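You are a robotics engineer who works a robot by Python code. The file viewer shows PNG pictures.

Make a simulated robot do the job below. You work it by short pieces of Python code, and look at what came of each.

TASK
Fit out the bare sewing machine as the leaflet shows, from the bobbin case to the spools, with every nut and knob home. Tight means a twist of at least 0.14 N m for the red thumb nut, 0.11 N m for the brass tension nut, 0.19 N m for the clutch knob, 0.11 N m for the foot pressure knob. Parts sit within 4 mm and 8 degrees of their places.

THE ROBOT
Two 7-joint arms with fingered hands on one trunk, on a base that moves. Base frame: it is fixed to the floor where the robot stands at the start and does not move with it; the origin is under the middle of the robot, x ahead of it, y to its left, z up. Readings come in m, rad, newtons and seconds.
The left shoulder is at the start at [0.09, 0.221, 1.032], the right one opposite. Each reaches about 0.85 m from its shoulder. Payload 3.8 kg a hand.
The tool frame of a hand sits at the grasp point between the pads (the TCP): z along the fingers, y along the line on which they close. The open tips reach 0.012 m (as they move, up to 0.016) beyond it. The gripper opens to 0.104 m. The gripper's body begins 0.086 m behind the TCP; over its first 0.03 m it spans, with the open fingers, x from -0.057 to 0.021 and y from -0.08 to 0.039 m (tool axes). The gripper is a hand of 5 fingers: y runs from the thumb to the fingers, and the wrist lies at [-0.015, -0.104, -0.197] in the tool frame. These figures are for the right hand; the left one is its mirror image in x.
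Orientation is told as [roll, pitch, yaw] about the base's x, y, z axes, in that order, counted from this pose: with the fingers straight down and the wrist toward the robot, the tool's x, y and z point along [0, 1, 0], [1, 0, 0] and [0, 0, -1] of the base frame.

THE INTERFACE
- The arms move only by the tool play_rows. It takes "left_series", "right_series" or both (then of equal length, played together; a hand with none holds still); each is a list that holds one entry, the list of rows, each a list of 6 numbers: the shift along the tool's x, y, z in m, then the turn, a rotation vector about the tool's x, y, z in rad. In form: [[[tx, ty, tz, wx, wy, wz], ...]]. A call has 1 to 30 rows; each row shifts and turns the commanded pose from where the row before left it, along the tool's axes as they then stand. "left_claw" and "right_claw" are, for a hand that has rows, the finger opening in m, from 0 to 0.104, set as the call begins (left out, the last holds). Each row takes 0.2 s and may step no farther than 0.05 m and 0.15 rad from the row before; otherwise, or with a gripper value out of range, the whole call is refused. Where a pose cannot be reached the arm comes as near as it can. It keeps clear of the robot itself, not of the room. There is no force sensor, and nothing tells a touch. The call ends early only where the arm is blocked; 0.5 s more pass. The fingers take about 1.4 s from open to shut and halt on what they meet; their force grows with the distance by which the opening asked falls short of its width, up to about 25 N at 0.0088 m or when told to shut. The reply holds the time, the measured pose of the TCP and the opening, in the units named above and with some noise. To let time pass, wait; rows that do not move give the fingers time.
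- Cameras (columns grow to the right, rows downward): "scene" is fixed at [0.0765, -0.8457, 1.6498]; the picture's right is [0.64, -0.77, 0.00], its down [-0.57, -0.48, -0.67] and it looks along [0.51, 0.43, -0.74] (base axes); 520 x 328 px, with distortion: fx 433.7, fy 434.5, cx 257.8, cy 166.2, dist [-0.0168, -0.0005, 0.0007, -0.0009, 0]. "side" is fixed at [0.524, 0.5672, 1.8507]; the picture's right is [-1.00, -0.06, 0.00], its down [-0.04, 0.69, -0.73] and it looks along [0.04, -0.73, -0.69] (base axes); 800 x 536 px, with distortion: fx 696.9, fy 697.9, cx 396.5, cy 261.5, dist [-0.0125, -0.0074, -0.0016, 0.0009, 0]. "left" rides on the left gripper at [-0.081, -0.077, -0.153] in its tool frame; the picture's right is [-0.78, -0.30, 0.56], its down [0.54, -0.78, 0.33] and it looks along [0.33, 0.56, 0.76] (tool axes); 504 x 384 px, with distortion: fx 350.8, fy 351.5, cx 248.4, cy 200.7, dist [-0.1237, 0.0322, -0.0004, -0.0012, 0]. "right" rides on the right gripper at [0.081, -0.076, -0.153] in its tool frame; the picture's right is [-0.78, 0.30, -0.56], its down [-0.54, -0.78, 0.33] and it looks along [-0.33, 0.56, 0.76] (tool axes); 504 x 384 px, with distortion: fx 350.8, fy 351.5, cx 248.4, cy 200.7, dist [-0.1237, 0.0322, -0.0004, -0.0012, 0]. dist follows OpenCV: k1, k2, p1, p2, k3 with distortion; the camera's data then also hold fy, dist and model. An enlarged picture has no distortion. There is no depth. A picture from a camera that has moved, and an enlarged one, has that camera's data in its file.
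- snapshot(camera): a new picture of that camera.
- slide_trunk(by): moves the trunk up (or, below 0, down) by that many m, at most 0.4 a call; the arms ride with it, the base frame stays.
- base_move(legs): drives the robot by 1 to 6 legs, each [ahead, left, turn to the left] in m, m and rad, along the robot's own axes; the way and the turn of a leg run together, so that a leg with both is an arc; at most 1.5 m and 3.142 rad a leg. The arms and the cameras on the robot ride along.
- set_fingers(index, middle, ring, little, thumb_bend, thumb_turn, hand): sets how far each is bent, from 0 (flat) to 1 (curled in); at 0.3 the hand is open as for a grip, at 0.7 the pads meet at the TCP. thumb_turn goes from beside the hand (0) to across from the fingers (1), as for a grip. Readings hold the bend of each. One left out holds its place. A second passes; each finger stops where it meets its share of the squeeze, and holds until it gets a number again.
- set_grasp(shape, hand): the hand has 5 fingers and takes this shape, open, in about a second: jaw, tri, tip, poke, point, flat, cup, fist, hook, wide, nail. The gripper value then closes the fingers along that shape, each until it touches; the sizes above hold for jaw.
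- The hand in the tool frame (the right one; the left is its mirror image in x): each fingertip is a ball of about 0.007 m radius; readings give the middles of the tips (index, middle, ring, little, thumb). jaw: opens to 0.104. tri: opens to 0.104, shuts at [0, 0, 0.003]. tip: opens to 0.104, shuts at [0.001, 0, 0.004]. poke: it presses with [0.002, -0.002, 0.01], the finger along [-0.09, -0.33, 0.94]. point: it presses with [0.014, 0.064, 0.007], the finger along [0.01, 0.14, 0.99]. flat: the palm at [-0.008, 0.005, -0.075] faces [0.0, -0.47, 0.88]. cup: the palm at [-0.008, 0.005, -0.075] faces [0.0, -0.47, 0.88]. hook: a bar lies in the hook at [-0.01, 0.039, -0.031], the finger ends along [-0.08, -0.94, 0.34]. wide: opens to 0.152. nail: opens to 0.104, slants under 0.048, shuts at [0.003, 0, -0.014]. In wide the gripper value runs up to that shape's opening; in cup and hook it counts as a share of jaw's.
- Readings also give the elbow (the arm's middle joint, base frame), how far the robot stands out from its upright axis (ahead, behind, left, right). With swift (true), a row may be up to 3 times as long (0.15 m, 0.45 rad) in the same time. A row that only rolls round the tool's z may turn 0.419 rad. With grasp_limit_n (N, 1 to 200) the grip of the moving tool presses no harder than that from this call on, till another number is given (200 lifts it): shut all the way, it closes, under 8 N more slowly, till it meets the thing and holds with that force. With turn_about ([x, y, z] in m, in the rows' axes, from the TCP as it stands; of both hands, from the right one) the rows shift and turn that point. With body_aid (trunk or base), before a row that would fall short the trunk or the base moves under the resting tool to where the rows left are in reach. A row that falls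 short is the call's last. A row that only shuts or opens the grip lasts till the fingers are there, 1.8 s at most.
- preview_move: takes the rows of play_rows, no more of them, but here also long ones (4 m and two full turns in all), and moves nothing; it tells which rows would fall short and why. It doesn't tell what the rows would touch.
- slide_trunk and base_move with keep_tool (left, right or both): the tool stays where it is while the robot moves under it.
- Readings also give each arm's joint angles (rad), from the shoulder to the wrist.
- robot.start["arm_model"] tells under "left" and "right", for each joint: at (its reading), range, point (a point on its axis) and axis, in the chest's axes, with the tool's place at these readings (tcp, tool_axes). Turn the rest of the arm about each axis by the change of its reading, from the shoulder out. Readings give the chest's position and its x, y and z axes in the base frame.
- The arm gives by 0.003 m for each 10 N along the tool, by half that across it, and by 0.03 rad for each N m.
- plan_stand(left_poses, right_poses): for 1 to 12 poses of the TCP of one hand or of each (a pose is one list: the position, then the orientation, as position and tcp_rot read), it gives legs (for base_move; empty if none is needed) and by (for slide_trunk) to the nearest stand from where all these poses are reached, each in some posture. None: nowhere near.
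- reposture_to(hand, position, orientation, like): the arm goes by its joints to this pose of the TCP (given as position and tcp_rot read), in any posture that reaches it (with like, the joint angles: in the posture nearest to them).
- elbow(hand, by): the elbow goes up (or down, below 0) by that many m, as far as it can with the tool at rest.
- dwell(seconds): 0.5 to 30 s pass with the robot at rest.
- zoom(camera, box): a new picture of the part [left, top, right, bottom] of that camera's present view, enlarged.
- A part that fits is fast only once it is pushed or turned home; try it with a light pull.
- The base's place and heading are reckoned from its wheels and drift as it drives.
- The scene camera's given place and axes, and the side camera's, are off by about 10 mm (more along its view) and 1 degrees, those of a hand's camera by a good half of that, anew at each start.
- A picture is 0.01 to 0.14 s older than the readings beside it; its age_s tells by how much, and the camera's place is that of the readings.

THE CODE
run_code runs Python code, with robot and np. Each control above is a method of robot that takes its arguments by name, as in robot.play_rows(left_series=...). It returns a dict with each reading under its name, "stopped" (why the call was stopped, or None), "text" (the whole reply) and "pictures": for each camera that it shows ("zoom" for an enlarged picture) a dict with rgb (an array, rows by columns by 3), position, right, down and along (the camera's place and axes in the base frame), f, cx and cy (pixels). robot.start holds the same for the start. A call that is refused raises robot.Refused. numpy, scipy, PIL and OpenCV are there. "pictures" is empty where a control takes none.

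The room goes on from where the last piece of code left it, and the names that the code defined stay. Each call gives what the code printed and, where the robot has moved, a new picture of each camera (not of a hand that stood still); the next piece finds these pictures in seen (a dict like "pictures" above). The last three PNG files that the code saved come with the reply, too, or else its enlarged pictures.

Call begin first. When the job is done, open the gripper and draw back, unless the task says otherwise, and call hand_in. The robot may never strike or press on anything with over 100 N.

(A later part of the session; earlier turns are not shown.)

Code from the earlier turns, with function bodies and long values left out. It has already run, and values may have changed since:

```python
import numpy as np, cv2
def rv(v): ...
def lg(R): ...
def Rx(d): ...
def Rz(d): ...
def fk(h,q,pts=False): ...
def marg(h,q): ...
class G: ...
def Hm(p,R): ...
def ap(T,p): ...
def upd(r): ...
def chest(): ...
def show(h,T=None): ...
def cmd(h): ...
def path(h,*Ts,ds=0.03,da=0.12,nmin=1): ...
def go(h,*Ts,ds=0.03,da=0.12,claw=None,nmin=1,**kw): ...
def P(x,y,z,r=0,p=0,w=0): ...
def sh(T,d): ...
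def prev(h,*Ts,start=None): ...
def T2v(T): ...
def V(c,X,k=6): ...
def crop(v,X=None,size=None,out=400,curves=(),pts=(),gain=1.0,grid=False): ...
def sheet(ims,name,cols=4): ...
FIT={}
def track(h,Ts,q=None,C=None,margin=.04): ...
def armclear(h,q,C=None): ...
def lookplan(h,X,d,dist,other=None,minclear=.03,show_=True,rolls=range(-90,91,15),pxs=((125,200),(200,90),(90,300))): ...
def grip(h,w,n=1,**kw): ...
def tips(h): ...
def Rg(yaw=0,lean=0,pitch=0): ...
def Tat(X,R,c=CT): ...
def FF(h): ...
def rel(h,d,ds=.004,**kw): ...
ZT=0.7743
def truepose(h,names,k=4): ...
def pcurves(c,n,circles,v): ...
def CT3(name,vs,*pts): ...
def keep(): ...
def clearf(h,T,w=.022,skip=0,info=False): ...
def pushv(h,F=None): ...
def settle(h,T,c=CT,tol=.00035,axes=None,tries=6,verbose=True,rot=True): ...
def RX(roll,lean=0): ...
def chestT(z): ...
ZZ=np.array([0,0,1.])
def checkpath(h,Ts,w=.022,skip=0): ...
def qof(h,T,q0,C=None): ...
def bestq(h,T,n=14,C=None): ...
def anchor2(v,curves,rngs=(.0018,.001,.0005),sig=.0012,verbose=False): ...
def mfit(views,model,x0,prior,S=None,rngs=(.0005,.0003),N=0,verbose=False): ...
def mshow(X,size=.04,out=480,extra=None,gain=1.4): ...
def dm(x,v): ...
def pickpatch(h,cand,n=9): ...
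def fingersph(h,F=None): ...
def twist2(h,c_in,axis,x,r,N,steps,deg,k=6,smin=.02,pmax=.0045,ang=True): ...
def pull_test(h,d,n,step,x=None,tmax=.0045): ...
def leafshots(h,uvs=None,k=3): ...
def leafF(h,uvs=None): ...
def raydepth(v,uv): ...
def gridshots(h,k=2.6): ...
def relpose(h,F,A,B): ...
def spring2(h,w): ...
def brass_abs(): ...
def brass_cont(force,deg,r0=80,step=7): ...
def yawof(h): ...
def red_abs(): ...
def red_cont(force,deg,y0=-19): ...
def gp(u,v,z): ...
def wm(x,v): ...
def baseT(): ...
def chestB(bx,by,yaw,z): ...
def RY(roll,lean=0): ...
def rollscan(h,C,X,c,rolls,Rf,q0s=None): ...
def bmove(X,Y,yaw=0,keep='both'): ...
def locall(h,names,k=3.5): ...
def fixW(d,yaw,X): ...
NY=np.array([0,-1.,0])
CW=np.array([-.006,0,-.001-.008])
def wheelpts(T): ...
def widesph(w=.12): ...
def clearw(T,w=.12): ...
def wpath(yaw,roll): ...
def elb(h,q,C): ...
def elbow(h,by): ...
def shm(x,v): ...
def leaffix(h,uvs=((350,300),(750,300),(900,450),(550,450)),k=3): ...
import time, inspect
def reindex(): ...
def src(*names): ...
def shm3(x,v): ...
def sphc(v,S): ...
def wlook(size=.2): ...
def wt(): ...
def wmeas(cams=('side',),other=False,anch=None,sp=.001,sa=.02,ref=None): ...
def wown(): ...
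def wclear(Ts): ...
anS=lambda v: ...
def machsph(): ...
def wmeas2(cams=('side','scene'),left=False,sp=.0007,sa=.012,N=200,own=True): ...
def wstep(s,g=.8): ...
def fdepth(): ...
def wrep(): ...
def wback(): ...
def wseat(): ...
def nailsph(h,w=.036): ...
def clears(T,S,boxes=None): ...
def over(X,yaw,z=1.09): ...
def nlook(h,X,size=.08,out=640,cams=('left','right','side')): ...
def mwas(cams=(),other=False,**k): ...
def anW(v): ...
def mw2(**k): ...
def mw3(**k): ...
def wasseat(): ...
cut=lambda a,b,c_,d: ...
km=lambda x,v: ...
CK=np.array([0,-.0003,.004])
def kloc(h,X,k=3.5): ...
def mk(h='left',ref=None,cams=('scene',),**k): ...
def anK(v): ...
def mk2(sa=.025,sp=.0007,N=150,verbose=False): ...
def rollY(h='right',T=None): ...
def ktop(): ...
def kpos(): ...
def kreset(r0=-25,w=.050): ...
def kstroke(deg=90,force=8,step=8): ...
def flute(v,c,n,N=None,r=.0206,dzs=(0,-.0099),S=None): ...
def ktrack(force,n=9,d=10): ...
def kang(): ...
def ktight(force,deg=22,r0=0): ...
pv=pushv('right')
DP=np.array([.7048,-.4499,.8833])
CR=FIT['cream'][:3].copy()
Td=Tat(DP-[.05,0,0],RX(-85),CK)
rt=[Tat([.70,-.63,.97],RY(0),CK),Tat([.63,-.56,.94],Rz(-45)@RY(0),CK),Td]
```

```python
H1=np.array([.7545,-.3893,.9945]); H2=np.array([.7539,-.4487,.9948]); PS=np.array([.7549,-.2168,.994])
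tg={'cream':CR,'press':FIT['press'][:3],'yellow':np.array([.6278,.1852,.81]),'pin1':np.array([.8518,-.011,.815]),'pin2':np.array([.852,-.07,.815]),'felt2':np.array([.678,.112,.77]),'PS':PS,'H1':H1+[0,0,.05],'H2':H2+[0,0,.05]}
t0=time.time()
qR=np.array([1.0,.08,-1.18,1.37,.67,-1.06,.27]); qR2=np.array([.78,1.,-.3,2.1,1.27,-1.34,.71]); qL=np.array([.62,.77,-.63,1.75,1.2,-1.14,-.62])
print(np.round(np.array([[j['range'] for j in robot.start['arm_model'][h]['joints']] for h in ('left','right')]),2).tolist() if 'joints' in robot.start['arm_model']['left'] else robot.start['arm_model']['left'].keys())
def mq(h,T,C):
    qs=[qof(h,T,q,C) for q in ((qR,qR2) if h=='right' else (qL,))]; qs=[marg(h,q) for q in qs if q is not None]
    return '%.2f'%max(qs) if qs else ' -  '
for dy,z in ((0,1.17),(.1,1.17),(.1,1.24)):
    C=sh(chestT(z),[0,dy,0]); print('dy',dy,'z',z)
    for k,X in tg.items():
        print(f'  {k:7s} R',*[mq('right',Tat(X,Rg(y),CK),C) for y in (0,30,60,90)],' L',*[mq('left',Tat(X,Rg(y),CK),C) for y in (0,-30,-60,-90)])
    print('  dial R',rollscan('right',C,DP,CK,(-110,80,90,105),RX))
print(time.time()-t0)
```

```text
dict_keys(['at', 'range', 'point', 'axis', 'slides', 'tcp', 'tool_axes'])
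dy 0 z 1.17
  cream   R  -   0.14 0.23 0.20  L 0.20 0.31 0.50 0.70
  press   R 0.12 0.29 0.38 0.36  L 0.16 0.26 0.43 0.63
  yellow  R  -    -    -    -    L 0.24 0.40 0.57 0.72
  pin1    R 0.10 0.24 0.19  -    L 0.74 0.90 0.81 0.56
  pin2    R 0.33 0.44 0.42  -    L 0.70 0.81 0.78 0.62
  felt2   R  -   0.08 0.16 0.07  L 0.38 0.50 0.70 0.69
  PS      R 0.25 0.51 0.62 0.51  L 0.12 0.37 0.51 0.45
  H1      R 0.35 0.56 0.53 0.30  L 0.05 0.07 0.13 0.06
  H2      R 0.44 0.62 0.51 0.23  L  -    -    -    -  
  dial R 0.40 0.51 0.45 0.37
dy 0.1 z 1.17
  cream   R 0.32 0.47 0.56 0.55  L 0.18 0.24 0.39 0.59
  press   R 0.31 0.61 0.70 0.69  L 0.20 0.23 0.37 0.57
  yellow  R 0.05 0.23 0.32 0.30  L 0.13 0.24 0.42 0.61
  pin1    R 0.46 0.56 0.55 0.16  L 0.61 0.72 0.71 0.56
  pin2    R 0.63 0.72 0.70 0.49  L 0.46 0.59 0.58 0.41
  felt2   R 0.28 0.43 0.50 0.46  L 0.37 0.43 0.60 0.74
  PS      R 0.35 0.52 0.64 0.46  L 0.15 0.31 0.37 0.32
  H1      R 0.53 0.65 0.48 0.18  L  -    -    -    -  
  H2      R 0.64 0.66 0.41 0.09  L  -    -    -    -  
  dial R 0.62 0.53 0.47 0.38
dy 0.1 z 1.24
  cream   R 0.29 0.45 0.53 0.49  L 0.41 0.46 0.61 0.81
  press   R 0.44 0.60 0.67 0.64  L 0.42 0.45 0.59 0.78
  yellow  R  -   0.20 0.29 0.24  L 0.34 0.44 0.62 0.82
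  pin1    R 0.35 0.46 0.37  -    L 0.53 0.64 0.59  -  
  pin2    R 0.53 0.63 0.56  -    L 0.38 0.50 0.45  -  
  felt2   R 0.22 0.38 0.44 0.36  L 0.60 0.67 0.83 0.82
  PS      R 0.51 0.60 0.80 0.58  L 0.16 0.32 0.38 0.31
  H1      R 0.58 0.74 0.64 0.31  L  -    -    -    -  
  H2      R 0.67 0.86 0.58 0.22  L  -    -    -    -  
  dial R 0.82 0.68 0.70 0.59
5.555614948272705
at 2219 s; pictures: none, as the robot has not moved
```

```python
rt=[Tat([.74,-.61,1.05],Rx(65)@Rg(0),CW),Tat([.70,-.53,1.10],Rx(40)@Rg(5),CW),Tat([.66,-.42,1.08],Rx(10)@Rg(15)@Rx(10),CW)]
assert checkpath('right',rt,w=.05); go('right',*rt)
rt=[P(.72,.14,.93,0,0,-30)]; assert checkpath('left',rt,w=.05); go('left',*rt)
print(T2v(baseT()))
Fl0=leaffix('right')
bmove(baseT()[0,3],baseT()[1,3]+.10,0,keep=None)
print(chest()[:3,3])
```

```text
marg 0.34 clear (0.0498, [0, 32, 4]) arm 0.095 hh 0.498 [ 0.08  1.89  0.27  2.17  1.9  -1.04  0.44]
marg 0.5 clear (0.0921, [0, -32, 4]) arm 0.149 hh 0.458 [ 0.45  1.33 -0.34  2.01  1.37 -1.03 -0.01]
[ 0.2436 -0.1603  0.      0.      0.     -0.0003]
leaf [ 0.73 -0.43  0.22] [-0.024  0.03  -0.032]
None {}
[ 0.2431 -0.0596  0.      0.      0.     -0.0033] [0.547, 0.356, 0.575, 0.573]
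left p=[0.7208 0.2411 0.9289] rpy=[ -0.2   0.1 -29.8] w=0.0537 q=[ 0.45  1.32 -0.33  2.01  1.37 -1.03 -0.01]
right p=[ 0.6553 -0.3124  1.0726] rpy=[ 9.6  7.4 16.6] w=0.0525 q=[ 0.08  1.89  0.26  2.17  1.9  -1.03  0.44]
[ 0.2462 -0.0601  1.1725]
at 2227 s; pictures: scene, right, left, side, 5187_zoom.png, 5188_zoom.png, 5189_zoom.png
```

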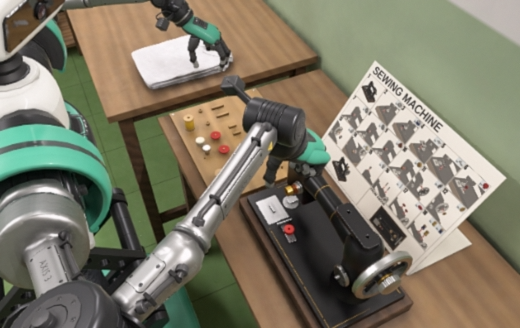

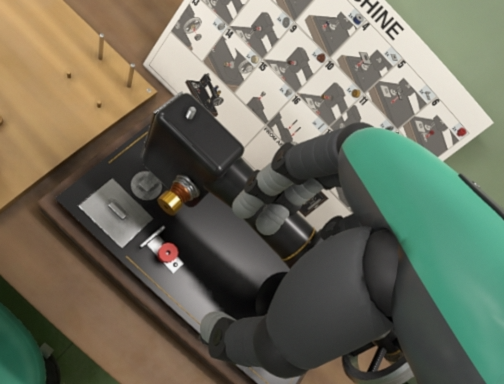

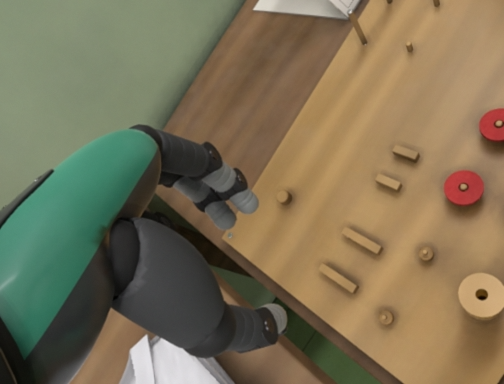

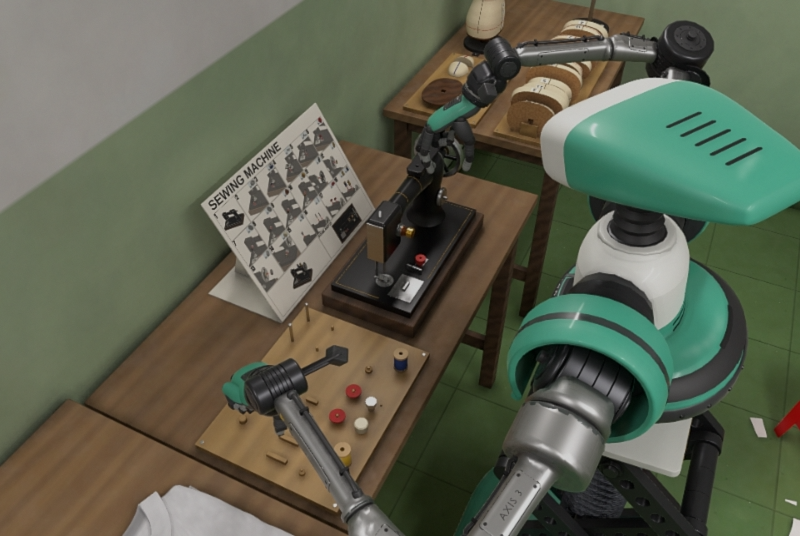

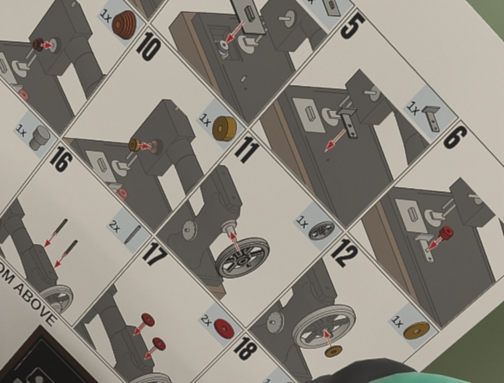

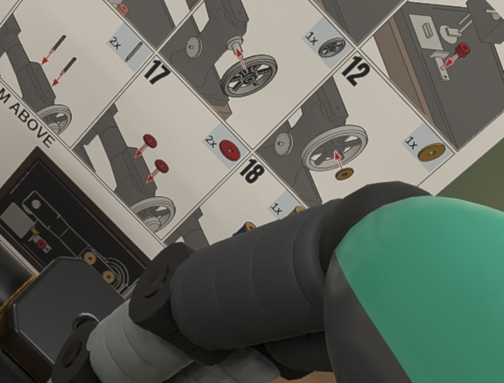

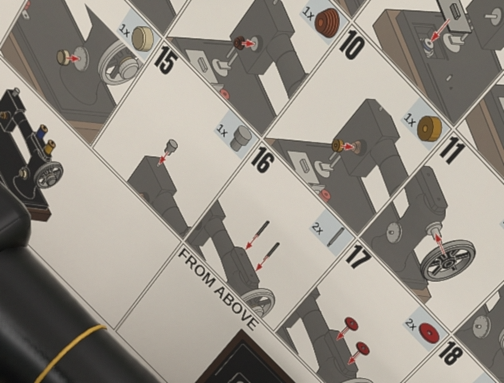

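```python
go('right',sh(cmd('right'),[0,-.09,0]))
Ff=FF('right'); Fl=leaffix('right'); d=Fl[:3,3]-Ff[:3,3]; yw=np.degrees(lg(Fl[:3,:3]@Ff[:3,:3].T))[2]
go('left',P(.70,.16,.92,0,0,-30))
Ft,Fu=locall('left',['felt1','felt2','press']); print(np.round((Ft[:3,3]-Fu[:3,3])*1000,2),np.round(np.degrees(lg(Ft[:3,:3]@Fu[:3,:3].T)),3))
print(np.round(d*1000,2),yw,Ff[:3,3],Fu[:3,3])
```

```text
leaf [ 0.91 -2.48 -0.6 ] [0.12  0.015 0.019]
  loc [ 0.07 -0.24  0.1 ] [-0.    0.07 -0.01] [(72, 72), (72, 72), (58, 72)]
[ 0.07 -3.24  0.1 ] [-0.003  0.066 -0.012]
[ 0.91 -2.48 -0.6 ] 0.018621154946898547 [ 0.6567 -0.4032  1.071 ] [0.6995 0.1594 0.9206]
at 2230 s; pictures: scene, right, left, side, 5202_zoom.png, 5203_zoom.png, 5204_zoom.png
```

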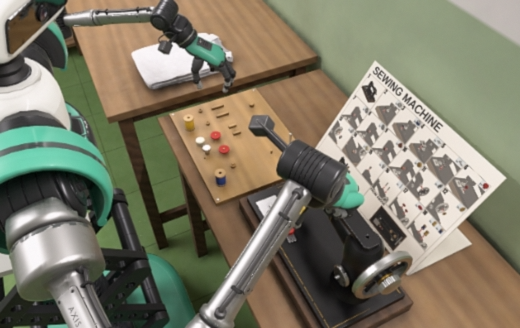

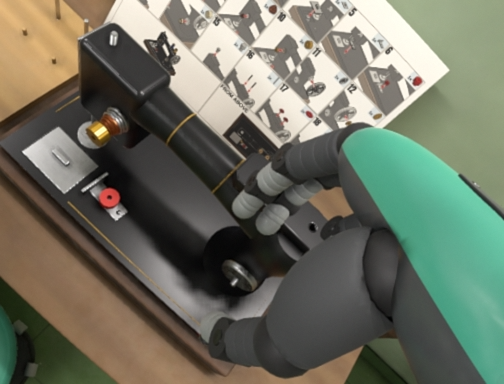

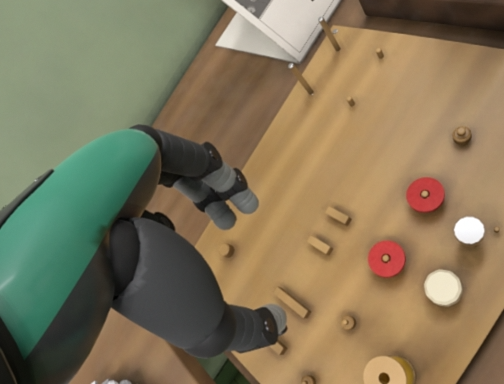

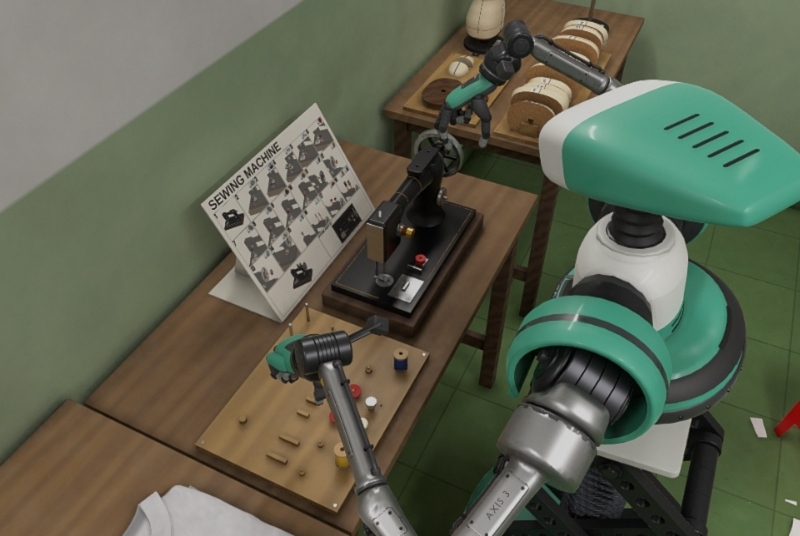

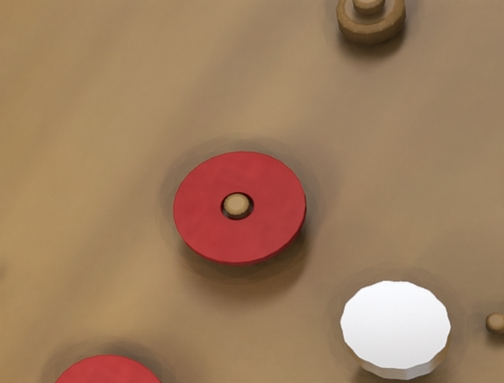

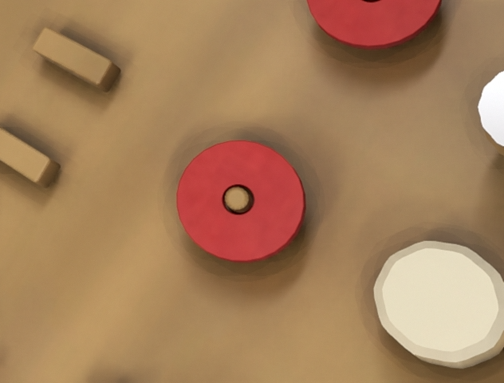

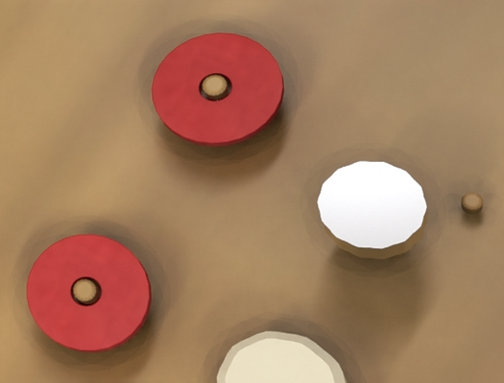

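```python
fixW([.0003,-.0026,0],.04,[.68,-.1,.9])
vc=[V('left',CR,6)]; PK=FIT['press'][:3].copy(); vp=[V('left',PK,6)]
TL=lookplan('left',(CR+PK)/2,[-.55,-.7,-.4],.27,minclear=.035)
if TL is None: TL=lookplan('left',(CR+PK)/2,[-.3,-.8,-.45],.27,minclear=.035)
assert checkpath('left',[sh(TL,[0,0,.04]),TL],w=.05); go('left',sh(TL,[0,0,.04]),TL)
vc+=[V('left',CR,6),V('side',CR),V('scene',CR)]; vp+=[V('left',PK,6),V('side',PK),V('scene',PK)]
sheet([crop(v,CR-[0,0,.006],.05,480,gain=1.1) for v in vc]+[crop(v,PK-[0,0,.01],.05,480,gain=1.1) for v in vp],'a.png',4)
vd=[V('right',DP,6),V('side',DP),V('scene',DP)]
sheet([crop(v,DP+[.006,0,0],.06,640,gain=1.3,pts=[DP]) for v in vd],'b.png',3)
```

```text
no look pose
look [0.044 0.505 0.043 0.04 ] (90, (90, 300)) left p=[0.7249 0.1245 0.8673] rpy=[-27.5 -49.1 -87.3] 
marg 0.04 clear (0.0436, [15, -104, -197]) arm 0.043 hh 0.487 [ 1.18  0.46 -1.31  0.37  2.75 -1.97 -1.72]
at 2233 s; pictures: scene, left, side, a.png, b.png
```

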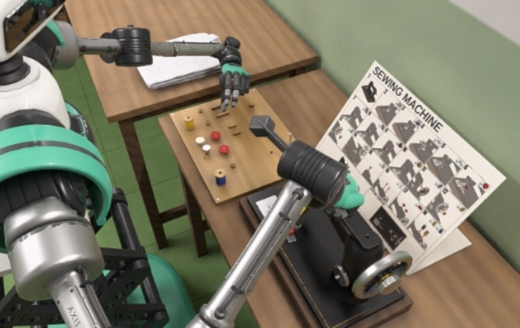

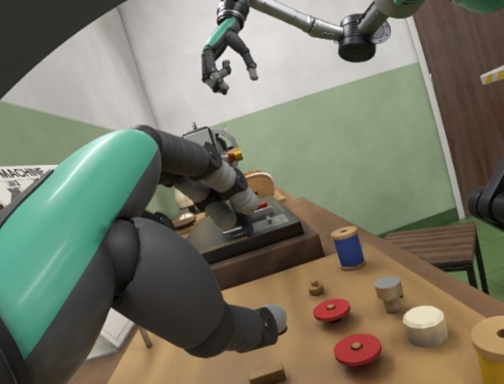

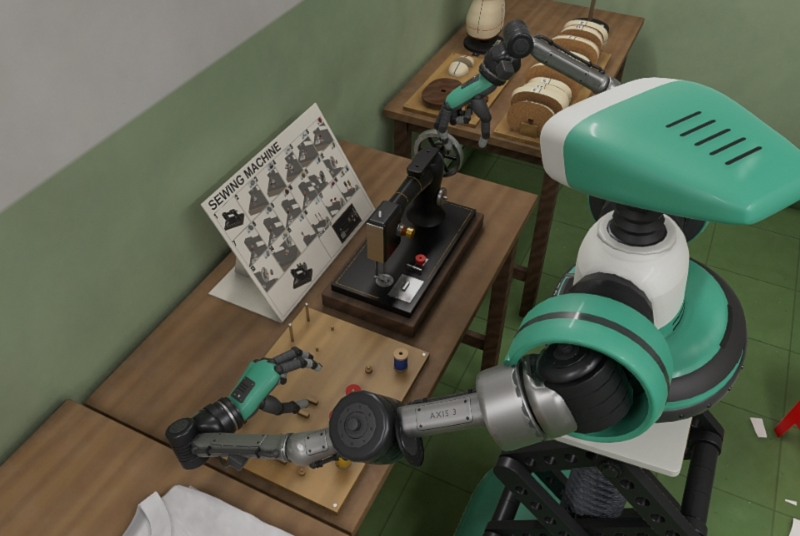

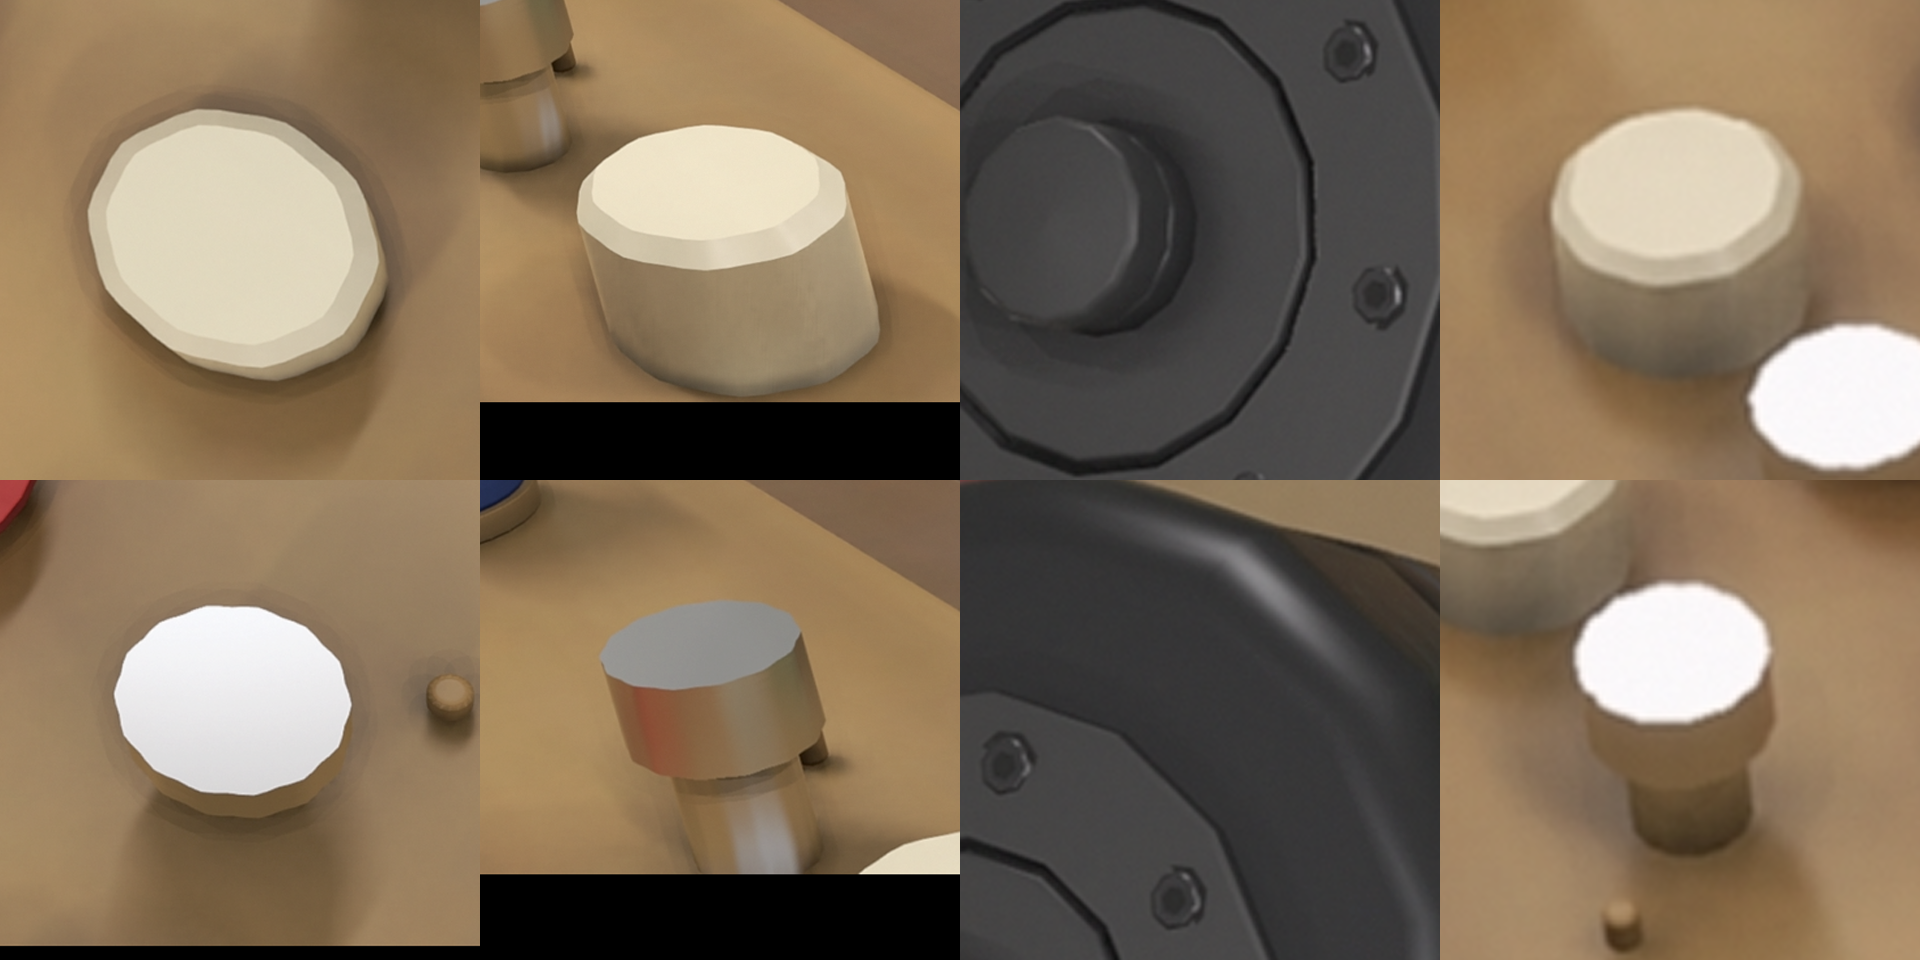

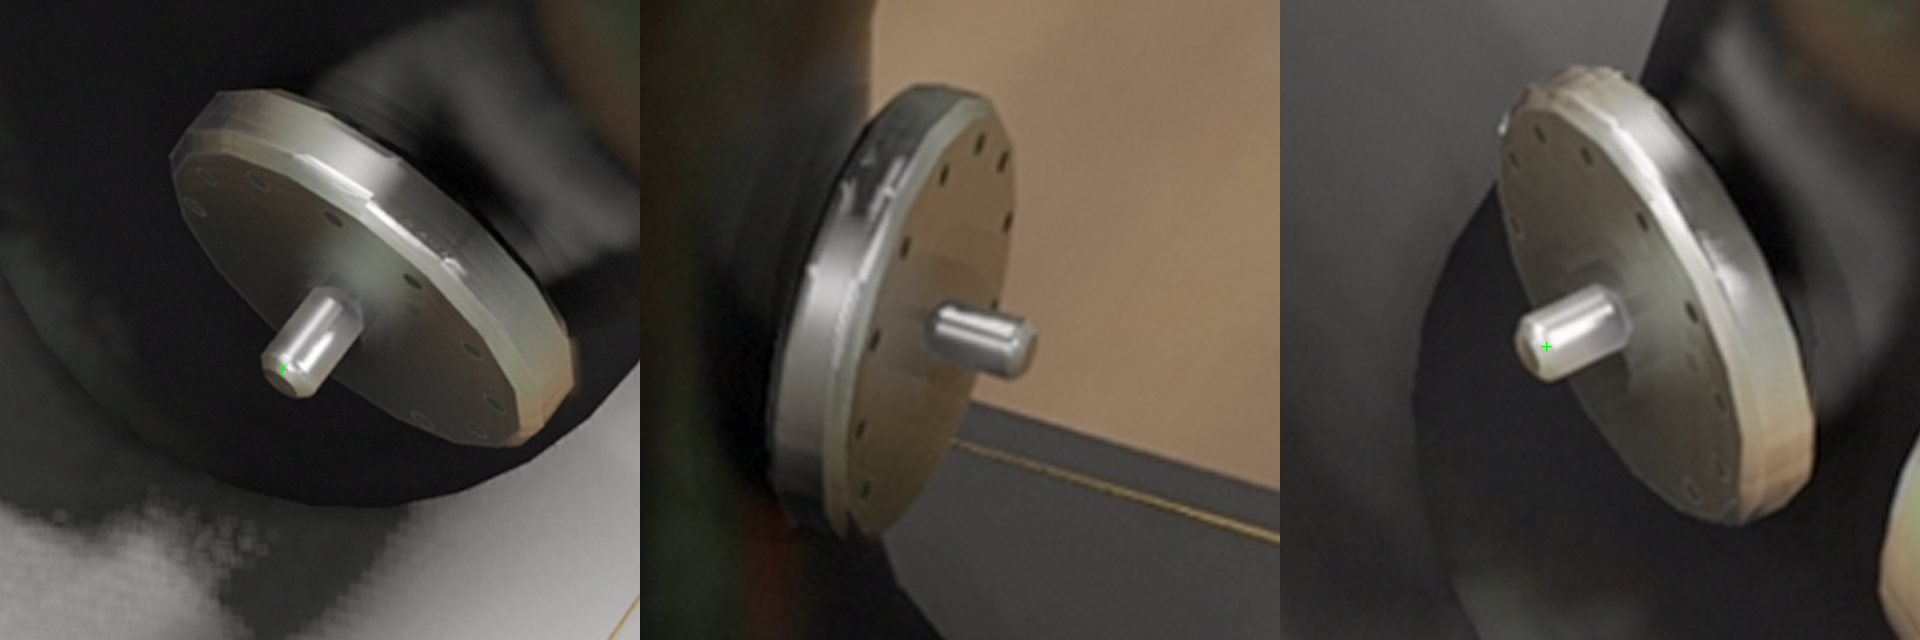

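```python
cm=lambda x,v:pcurves(x[:3],ZZ,[(0,x[3]),(-x[5],x[4],'near'),(-(x[2]-ZT),x[4],'near'),(-x[5]-.001,x[4],'side',-.011)],v)
x0=np.r_[CR[:2],.7903,.0113,.0128,.002]
va=[anchor2(v,cm(x0,v),verbose=True) for v in vc[:2]]
xc=mfit([vc[0],vc[1],vc[3]],cm,x0,[.0005,.0005,.0005,.0004,.0003,.0004],N=400,verbose=True)
va=[anchor2(v,cm(xc,v),verbose=True) for v in vc[:2]]
xc=mfit(va+[vc[3]],cm,xc,[.0005,.0005,.0005,.0004,.0003,.0004],N=200,verbose=True); ims=mshow(CR-[0,0,.006],.05,480)
pm=lambda x,v:pcurves(x[:3],ZZ,[(0,x[3]),(-x[4],x[3],'near'),(-.001,x[3],'side',-.008)]+([(-(x[2]-ZT),x[5],'near'),(-.014,x[5],'side',-.008)] if v is not vp_[0] else []),v)
vp_=[vp[0],vp[1],vp[3]]; xp=mfit(vp_,pm,np.r_[PK,.0099,.010,.0065],[.0005,.0005,.0005,.0002,.0006,.0004],N=400,verbose=True); ims+=mshow(PK-[0,0,.01],.05,480)
NX=np.array([-1.,0,0])
dm_=lambda x,v:pcurves(x[:3],NX,[(0,x[3]-.001),(-.001,x[3],'side',-.008),(-.001,x[3],'far'),(-x[4],x[3],'near'),(-x[4],x[5]),(-x[4]-.001,x[5]+.001,'near')],v)
xd=mfit(vd,dm_,np.r_[DP-[.001,0,0],.003,.010,.021],[.0008,.0008,.0008,.0002,.0007,.0006],N=800,verbose=True); ims+=mshow(DP+[.006,0,0],.06,480)
sheet(ims,'a.png',3)
```

```text
anch left [-0.28 -0.54 -0.01] 102 124
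  anch left [-0.34 -0.39  0.78] 107 148
  fit [0.6309 0.1097 0.7896 0.0108 0.0128 0.0019] [(147, 186, 0.08), (141, 171, 0.06), (65, 177, 0.19)]
  anch left [ 0.  0. -0.] 147 187
  anch left [-0.  0.  0.] 143 170
  fit [0.6309 0.1097 0.7896 0.0108 0.0128 0.0019] [(149, 186, 0.08), (141, 170, 0.06), (66, 176, 0.19)]
  fit [0.6336 0.0654 0.7974 0.0098 0.0099 0.0064] [(67, 135, 0.15), (186, 194, 0.05), (125, 213, 0.12)]
  fit [ 0.7036 -0.4503  0.8839  0.0028  0.0086  0.0198] [(154, 209, 0.08), (35, 216, 0.36), (89, 235, 0.24)]
at 2233 s; pictures: a.png
```

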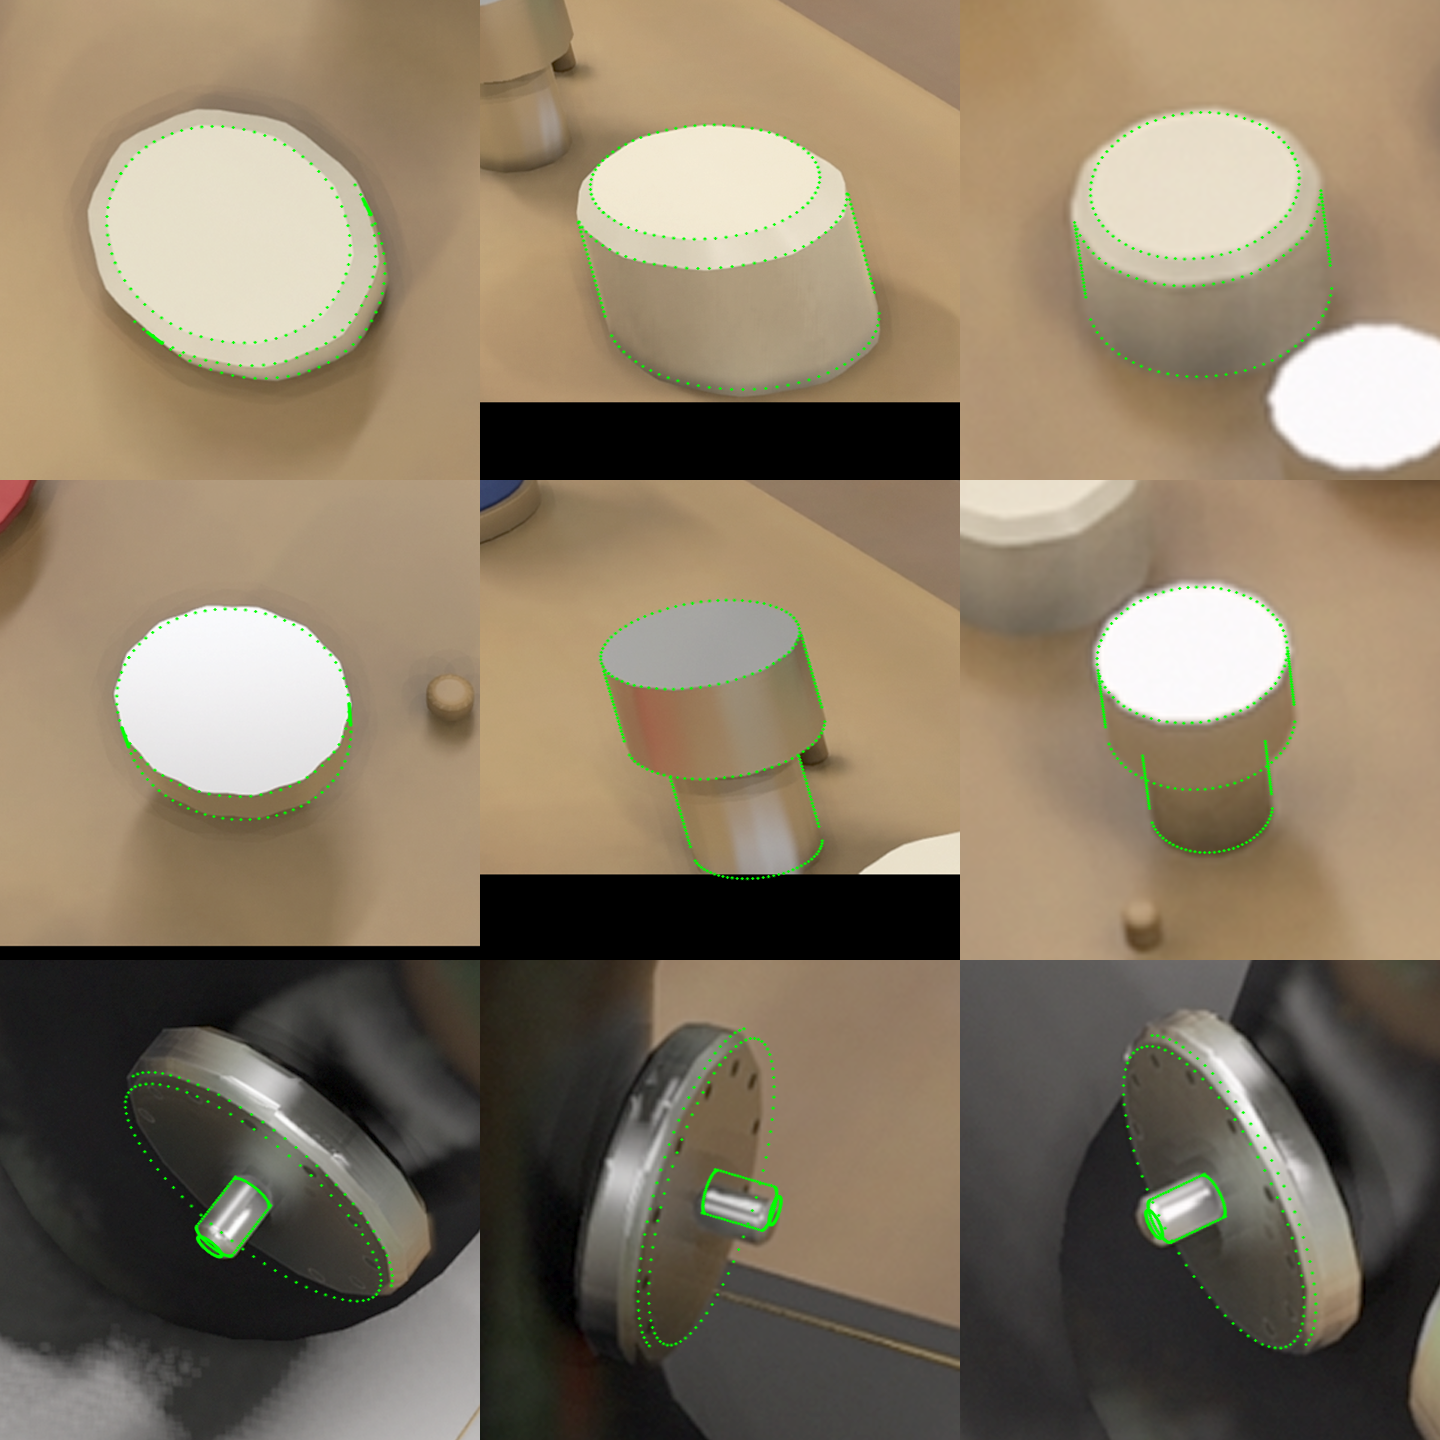

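```python
for v in vd: crop(v,DP+[.006,0,0],.06,640)
a=CT3('tip',vd,None,(388,350),(247,352)); b=CT3('base',vd,None,(298,325),(337,310)); CT3('tip3',vd,(280,377),(388,350),(247,352)); CT3('tip rs',vd,(280,377),None,(247,352))
x0=np.r_[a[0],(a[1:]+b[1:])/2,.003,.010,.0205]; ims=[]
for v in vd:
    x=mfit([v],dm_,x0,[.0006,.0006,.0006,.0002,.0005,.0006],N=800,verbose=True); ims+=mshow(DP+[.006,0,0],.06,640)
sheet(ims,'a.png',3)
```

```text
tip      [ 0.7034 -0.4493  0.8825] [0.2 0.2]
base     [ 0.713  -0.4494  0.8824] [0.2 0.2]
tip3     [ 0.7037 -0.4498  0.8826] [0.8 0.3 0.7]
tip rs   [ 0.7033 -0.4499  0.884 ] [0.6 0.6]
  fit [ 0.7041 -0.4508  0.8823  0.003   0.01    0.0203] [(201, 246, 0.03)]
  fit [ 0.7037 -0.4488  0.8822  0.0026  0.0097  0.0204] [(112, 261, 0.21)]
  fit [ 0.7035 -0.4492  0.8816  0.003   0.0099  0.0204] [(182, 278, 0.09)]
at 2233 s; pictures: a.png
```

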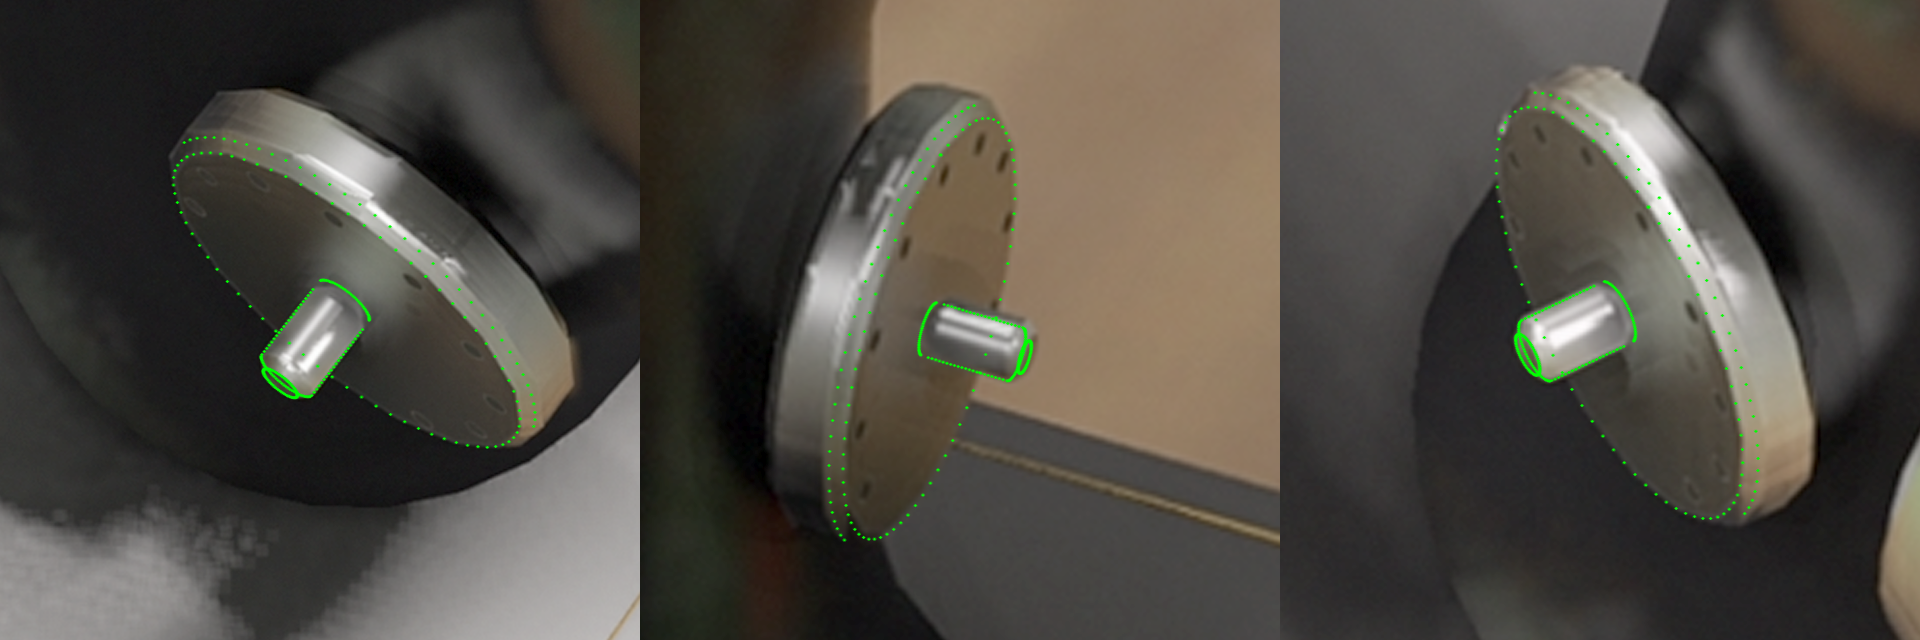

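```python
xd=mfit(vd[1:],dm_,np.r_[.7035,-.4493,.8823,.003,.0099,.0204],[.0004,.0004,.0004,.0001,.0002,.0002],N=400,verbose=True); DP=xd[:3].copy()
CR=xc[:3].copy(); PK=xp[:3].copy(); CREAM=[(0,.0108),(-.0019,.0128,'near'),(-.0154,.0128,'near'),(-.003,.0128,'side',-.011)]
rt=[sh(cmd('left'),[0,0,.06]),P(.74,.24,.95,0,0,-30)]; assert checkpath('left',rt,w=.05); go('left',*rt)
G.box=[b for b in G.box if not (abs(b[0][0]-.703)<1e-6 and abs(b[0][1]+.453)<1e-6)]
for ro in (-115,-105,-95,70,80,90,100,110):
    T=Tat(DP+[.0005,0,0],RX(ro),CK); print(ro,clearf('right',T,.034,.034,True),[ (round(marg('right',q),2),round(armclear('right',q),3),np.round(q,1).tolist()) for q in bestq('right',T,5)[:1]])
for yaw in (20,35,50):
    T=Tat(CR-[0,0,.0058],Rg(yaw),CK); t=ap(T,np.array([[.0085,.026,.004],[-.0085,.026,.004],[0,-.026,.004],[0,-.037,-.016],[.0085,.036,-.01],[-.0085,.036,-.01]]))
    print(yaw,'press',np.round((np.linalg.norm(t[:,:2]-PK[:2],axis=1)-.01-.0085)*1000),'felt2',np.round((np.linalg.norm(t[:,:2]-FIT['felt2'][:2],axis=1)-.015-.0085)*1000))
```

```text
fit [ 0.7034 -0.4492  0.8821  0.0028  0.0098  0.0204] [(86, 246, 0.23), (134, 276, 0.16)]
marg 0.07 clear (0.1036, [15, -104, -197]) arm 0.073 hh 0.488 [ 1.04  1.39 -0.92  1.94  1.48 -0.97 -0.02]
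-115 (0.0153, [3, 34, -10]) [(np.float64(0.59), np.float64(0.127), [-0.4, 0.5, 0.5, 1.9, -1.4, 1.0, -0.0])]
-105 (0.0162, [3, 34, -10]) [(np.float64(0.66), np.float64(0.111), [-0.3, 0.5, 0.5, 1.9, -1.2, 1.0, -0.0])]
-95 (0.0159, [83, -80, -162]) [(np.float64(0.72), np.float64(0.094), [-0.3, 0.5, 0.5, 1.8, -1.0, 1.0, -0.0])]
70 (0.0145, [-45, -1, -50]) [(np.float64(0.6), np.float64(0.026), [-0.2, 1.0, -0.5, 1.9, 1.9, 1.4, 0.2])]
80 (0.0125, [-45, 4, -42]) [(np.float64(0.54), np.float64(0.041), [-0.2, 1.0, -0.5, 2.0, 2.0, 1.4, 0.3])]
90 (0.0106, [-45, 31, -44]) [(np.float64(0.48), np.float64(0.057), [-0.2, 1.0, -0.5, 2.0, 2.2, 1.4, 0.4])]
100 (0.0059, [-45, 31, -44]) [(np.float64(0.42), np.float64(0.075), [0.4, 1.3, -1.2, 2.1, -0.7, -1.5, -2.5])]
110 (0.0026, [-45, 31, -44]) [(np.float64(0.36), np.float64(0.092), [0.4, 1.3, -1.1, 2.1, -0.6, -1.5, -2.4])]
20 press [46. 33. 26. 30. 52. 41.] felt2 [  6.  -4.  49.  60.   1. -13.]
35 press [49. 39. 19. 22. 57. 48.] felt2 [13. -2. 47. 57. 11. -6.]
50 press [52. 44. 13. 12. 60. 53.] felt2 [20.  3. 44. 54. 20.  3.]
at 2237 s; pictures: scene, left, side
```

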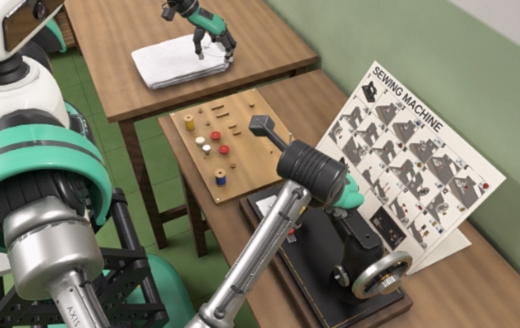

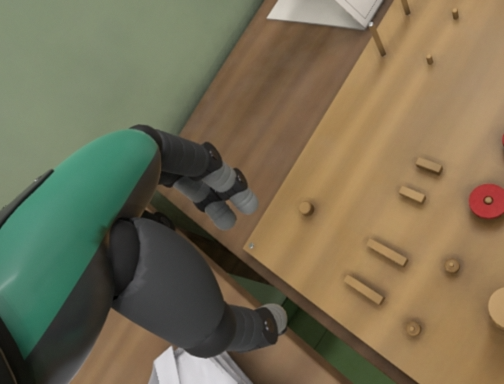

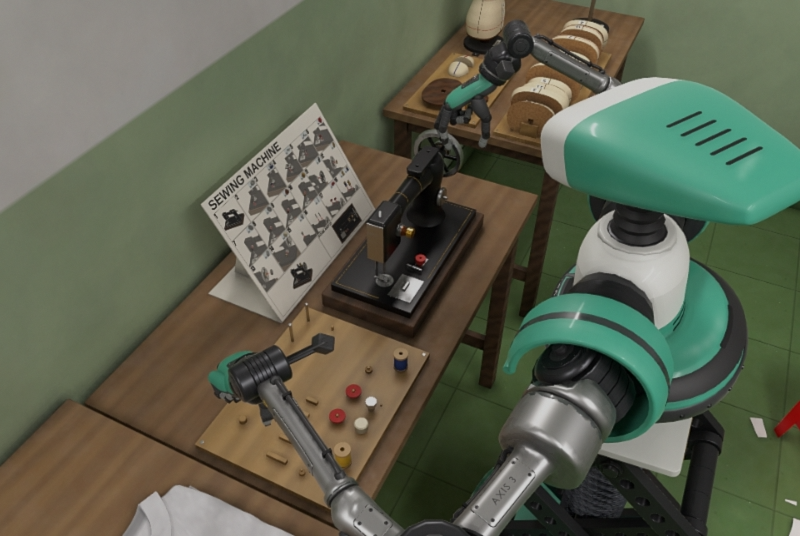

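```python
Tc=Tat(CR-[0,0,.0058],Rg(57),CK)
rt0=[Tat([.66,-.15,1.06],Rg(40),CK),sh(Tc,[0,0,.10]),sh(Tc,[0,0,.03])]
def slerpR(A,B,t): return A@rv(lg(A.T@B)*t)
def rdial(ro=-108):
    Rd=RX(ro); return [sh(Tc,[0,0,.10]),Tat([.63,-.10,.97],slerpR(Rg(57),Rd,.25),CK),Tat([.63,-.33,.97],slerpR(Rg(57),Rd,.65),CK),Tat([.645,-.4492,.90],Rd,CK),Tat(DP-[.03,0,0],Rd,CK)]
pp=path('right',*rt0,*rdial()); qs=track('right',pp)
if qs is None: print('no track')
else:
    for T,q in list(zip(pp,qs))[::3]: print(np.round(T[:3,3],2),round(clearf('right',T,.034),3),round(armclear('right',q),3),round(marg('right',q),2),np.round(q,1))
print(prev('right',*[pp[int(i)] for i in np.linspace(0,len(pp)-1,30)])[:300])
```

```text
no track
right hand would fall short: row 22, 23, 24, 25, 26, 27, 28, 29, 30 (row 22: joint 4 at its end (1 is at the shoulder); short by 0.033 m and 0.105 rad; another posture of the arm reaches the last pose; with body_aid the robot looks for a place from which the rows are in reach)
right fingertips at th
at 2237 s; pictures: scene, side
```

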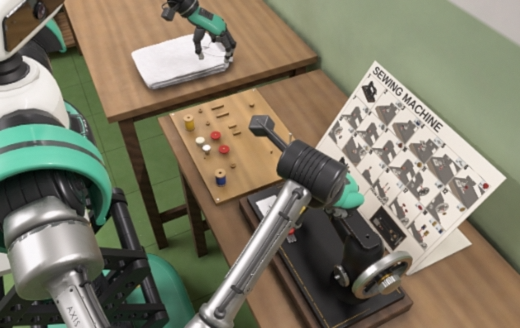

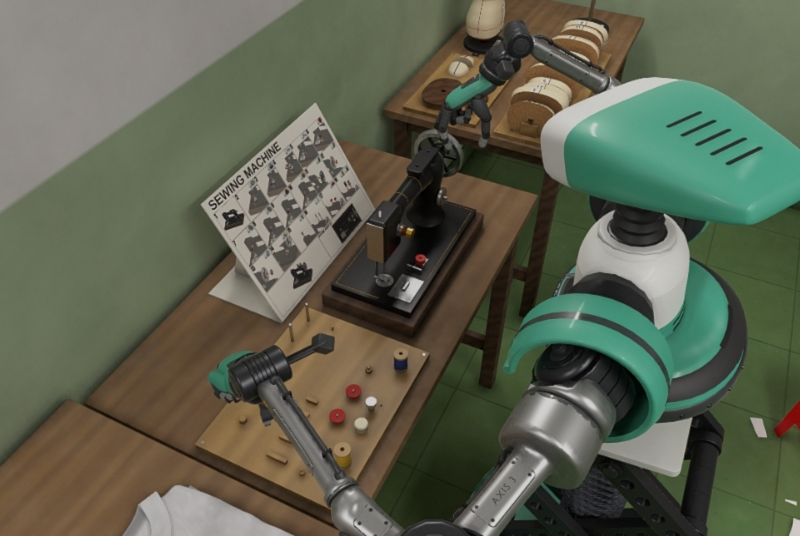

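```python
def jsweep(h,qa,qb,w=.034,n=16,pr=True):
    C=chest(); cs=[]
    for t in np.linspace(0,1,n):
        q=qa+(qb-qa)*t; T=C@Hm(*fk(h,q)); cs.append((clearf(h,T,w),armclear(h,q),marg(h,q)))
        if pr and round(t*(n-1))%3==0: print(np.round(T[:3,3],3),np.round(T[:3,2],2),np.round(cs[-1],3))
    return np.min(cs,0)
Tpre=Tat([.65,-.4492,.93],RX(-108),CK); qb=bestq('right',Tpre,6)[0]; print(np.round(qb,2))
for X in ([.63,.05,.93],[.62,-.15,1.0],[.62,-.30,1.04]):
    Ta=Tat(X,Rg(57),CK); qs=track('right',path('right',*rt0,sh(Tc,[0,0,.1]),Ta)); qa=qs[-1]; print(X,np.round(qa,2)); print(jsweep('right',qa,qb))
```

```text
[-0.4   0.27  0.76  2.1  -1.34  1.17  0.11]
[0.63, 0.05, 0.93] [ 1.08  0.31 -1.14  2.    0.81 -1.39  0.43]
[0.63  0.05  0.934] [ 0.  0. -1.] [0.124 0.13  0.513]
[0.767 0.04  1.056] [ 0.48  0.46 -0.74] [0.147 0.136 0.494]
[ 0.847 -0.121  1.134] [ 0.91  0.28 -0.3 ] [0.087 0.087 0.474]
[ 0.823 -0.284  1.138] [ 0.99 -0.09  0.09] [0.038 0.056 0.455]
[ 0.753 -0.372  1.068] [ 0.95 -0.14  0.28] [0.04  0.09  0.436]
[ 0.646 -0.449  0.93 ] [ 1. -0.  0.] [0.044 0.179 0.417]
[0.0196 0.056  0.4173]
[0.62, -0.15, 1.0] [ 0.99  0.97 -0.73  2.35  1.33 -1.36  0.19]
[ 0.62  -0.15   1.004] [ 0. -0. -1.] [0.09  0.195 0.162]
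[ 0.755 -0.139  1.112] [ 0.61  0.31 -0.73] [0.109 0.19  0.213]
[ 0.804 -0.236  1.213] [ 0.97  0.16 -0.18] [0.158 0.158 0.264]
[ 0.774 -0.336  1.225] [ 0.96 -0.1   0.27] [0.091 0.121 0.315]
[ 0.731 -0.385  1.128] [ 0.91 -0.09  0.39] [0.074 0.101 0.366]
[ 0.646 -0.449  0.93 ] [ 1. -0.  0.] [0.044 0.179 0.417]
[0.0307 0.0979 0.1615]
[0.62, -0.3, 1.04] [ 0.8   1.61 -0.45  2.26  1.95 -1.12 -0.34]
[ 0.62  -0.3    1.044] [ 0.  0. -1.] [0.108 0.234 0.253]
[ 0.764 -0.281  1.113] [ 0.66  0.07 -0.75] [0.111 0.21  0.286]
[ 0.805 -0.312  1.218] [ 0.99  0.03 -0.16] [0.151 0.175 0.318]
[ 0.764 -0.364  1.245] [ 0.94 -0.07  0.34] [0.095 0.127 0.351]
[ 0.721 -0.395  1.146] [ 0.89 -0.02  0.45] [0.06  0.109 0.384]
[ 0.646 -0.449  0.93 ] [ 1. -0.  0.] [0.044 0.179 0.417]
[0.0366 0.1054 0.2526]
at 2237 s; pictures: none, as the robot has not moved
```

```python
assert checkpath('right',rt0,w=.034)
go('right',*rt0,claw=.034); print(show('right'))
FIT['cream']=np.r_[CR,.0108]; FIT['press']=np.r_[PK,.0098]
F,e=truepose('right',['cream','press','felt1'],k=4); e=e[:3]
t=np.array(G.r['right_fingertips']); print(tips('right'))
go('right',sh(Tc,-e+[0,0,.014]),ds=.008); settle('right',sh(Tc,-e+[0,0,.014]),c=CK,tol=.0006,tries=2)
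go('right',sh(Tc,-e+[0,0,.0015]),ds=.004); settle('right',sh(Tc,-e),c=CK,tol=.0005,tries=4)
sheet([crop(V(c_,CR,k),CR,.09,640) for c_,k in (('right',3),('side',6),('scene',6))],'a.png',3)
```

```text
marg 0.25 clear (0.0073, [0, -24, 4]) arm 0.117 hh 0.092 [ 0.96  0.16 -1.33  1.71  0.6  -1.15  0.44]
right p=[0.6318 0.112  0.8198] rpy=[-0.1  0.1 57. ] w=0.0343 q=[ 0.97  0.16 -1.32  1.71  0.61 -1.16  0.44]
  loc [ 0.32  0.56 -1.19] [-1.05 -0.29 -0.68] [(28, 58), (35, 52), (22, 25)]
[[8.6, 23.8, 4.8], [-9.2, 23.6, 3.8], [-25.6, -7.3, -55.2], [-35.8, -7.6, -61.4], [0.2, -24.4, 3.3]]
settled 2 [ 0.98  0.13 -0.54] [-0.14 -0.01 -0.  ]
settled 4 [ 0.26  0.26 -0.81] [ 0.35 -0.2   0.02]
at 2247 s; pictures: scene, right, side, a.png
```

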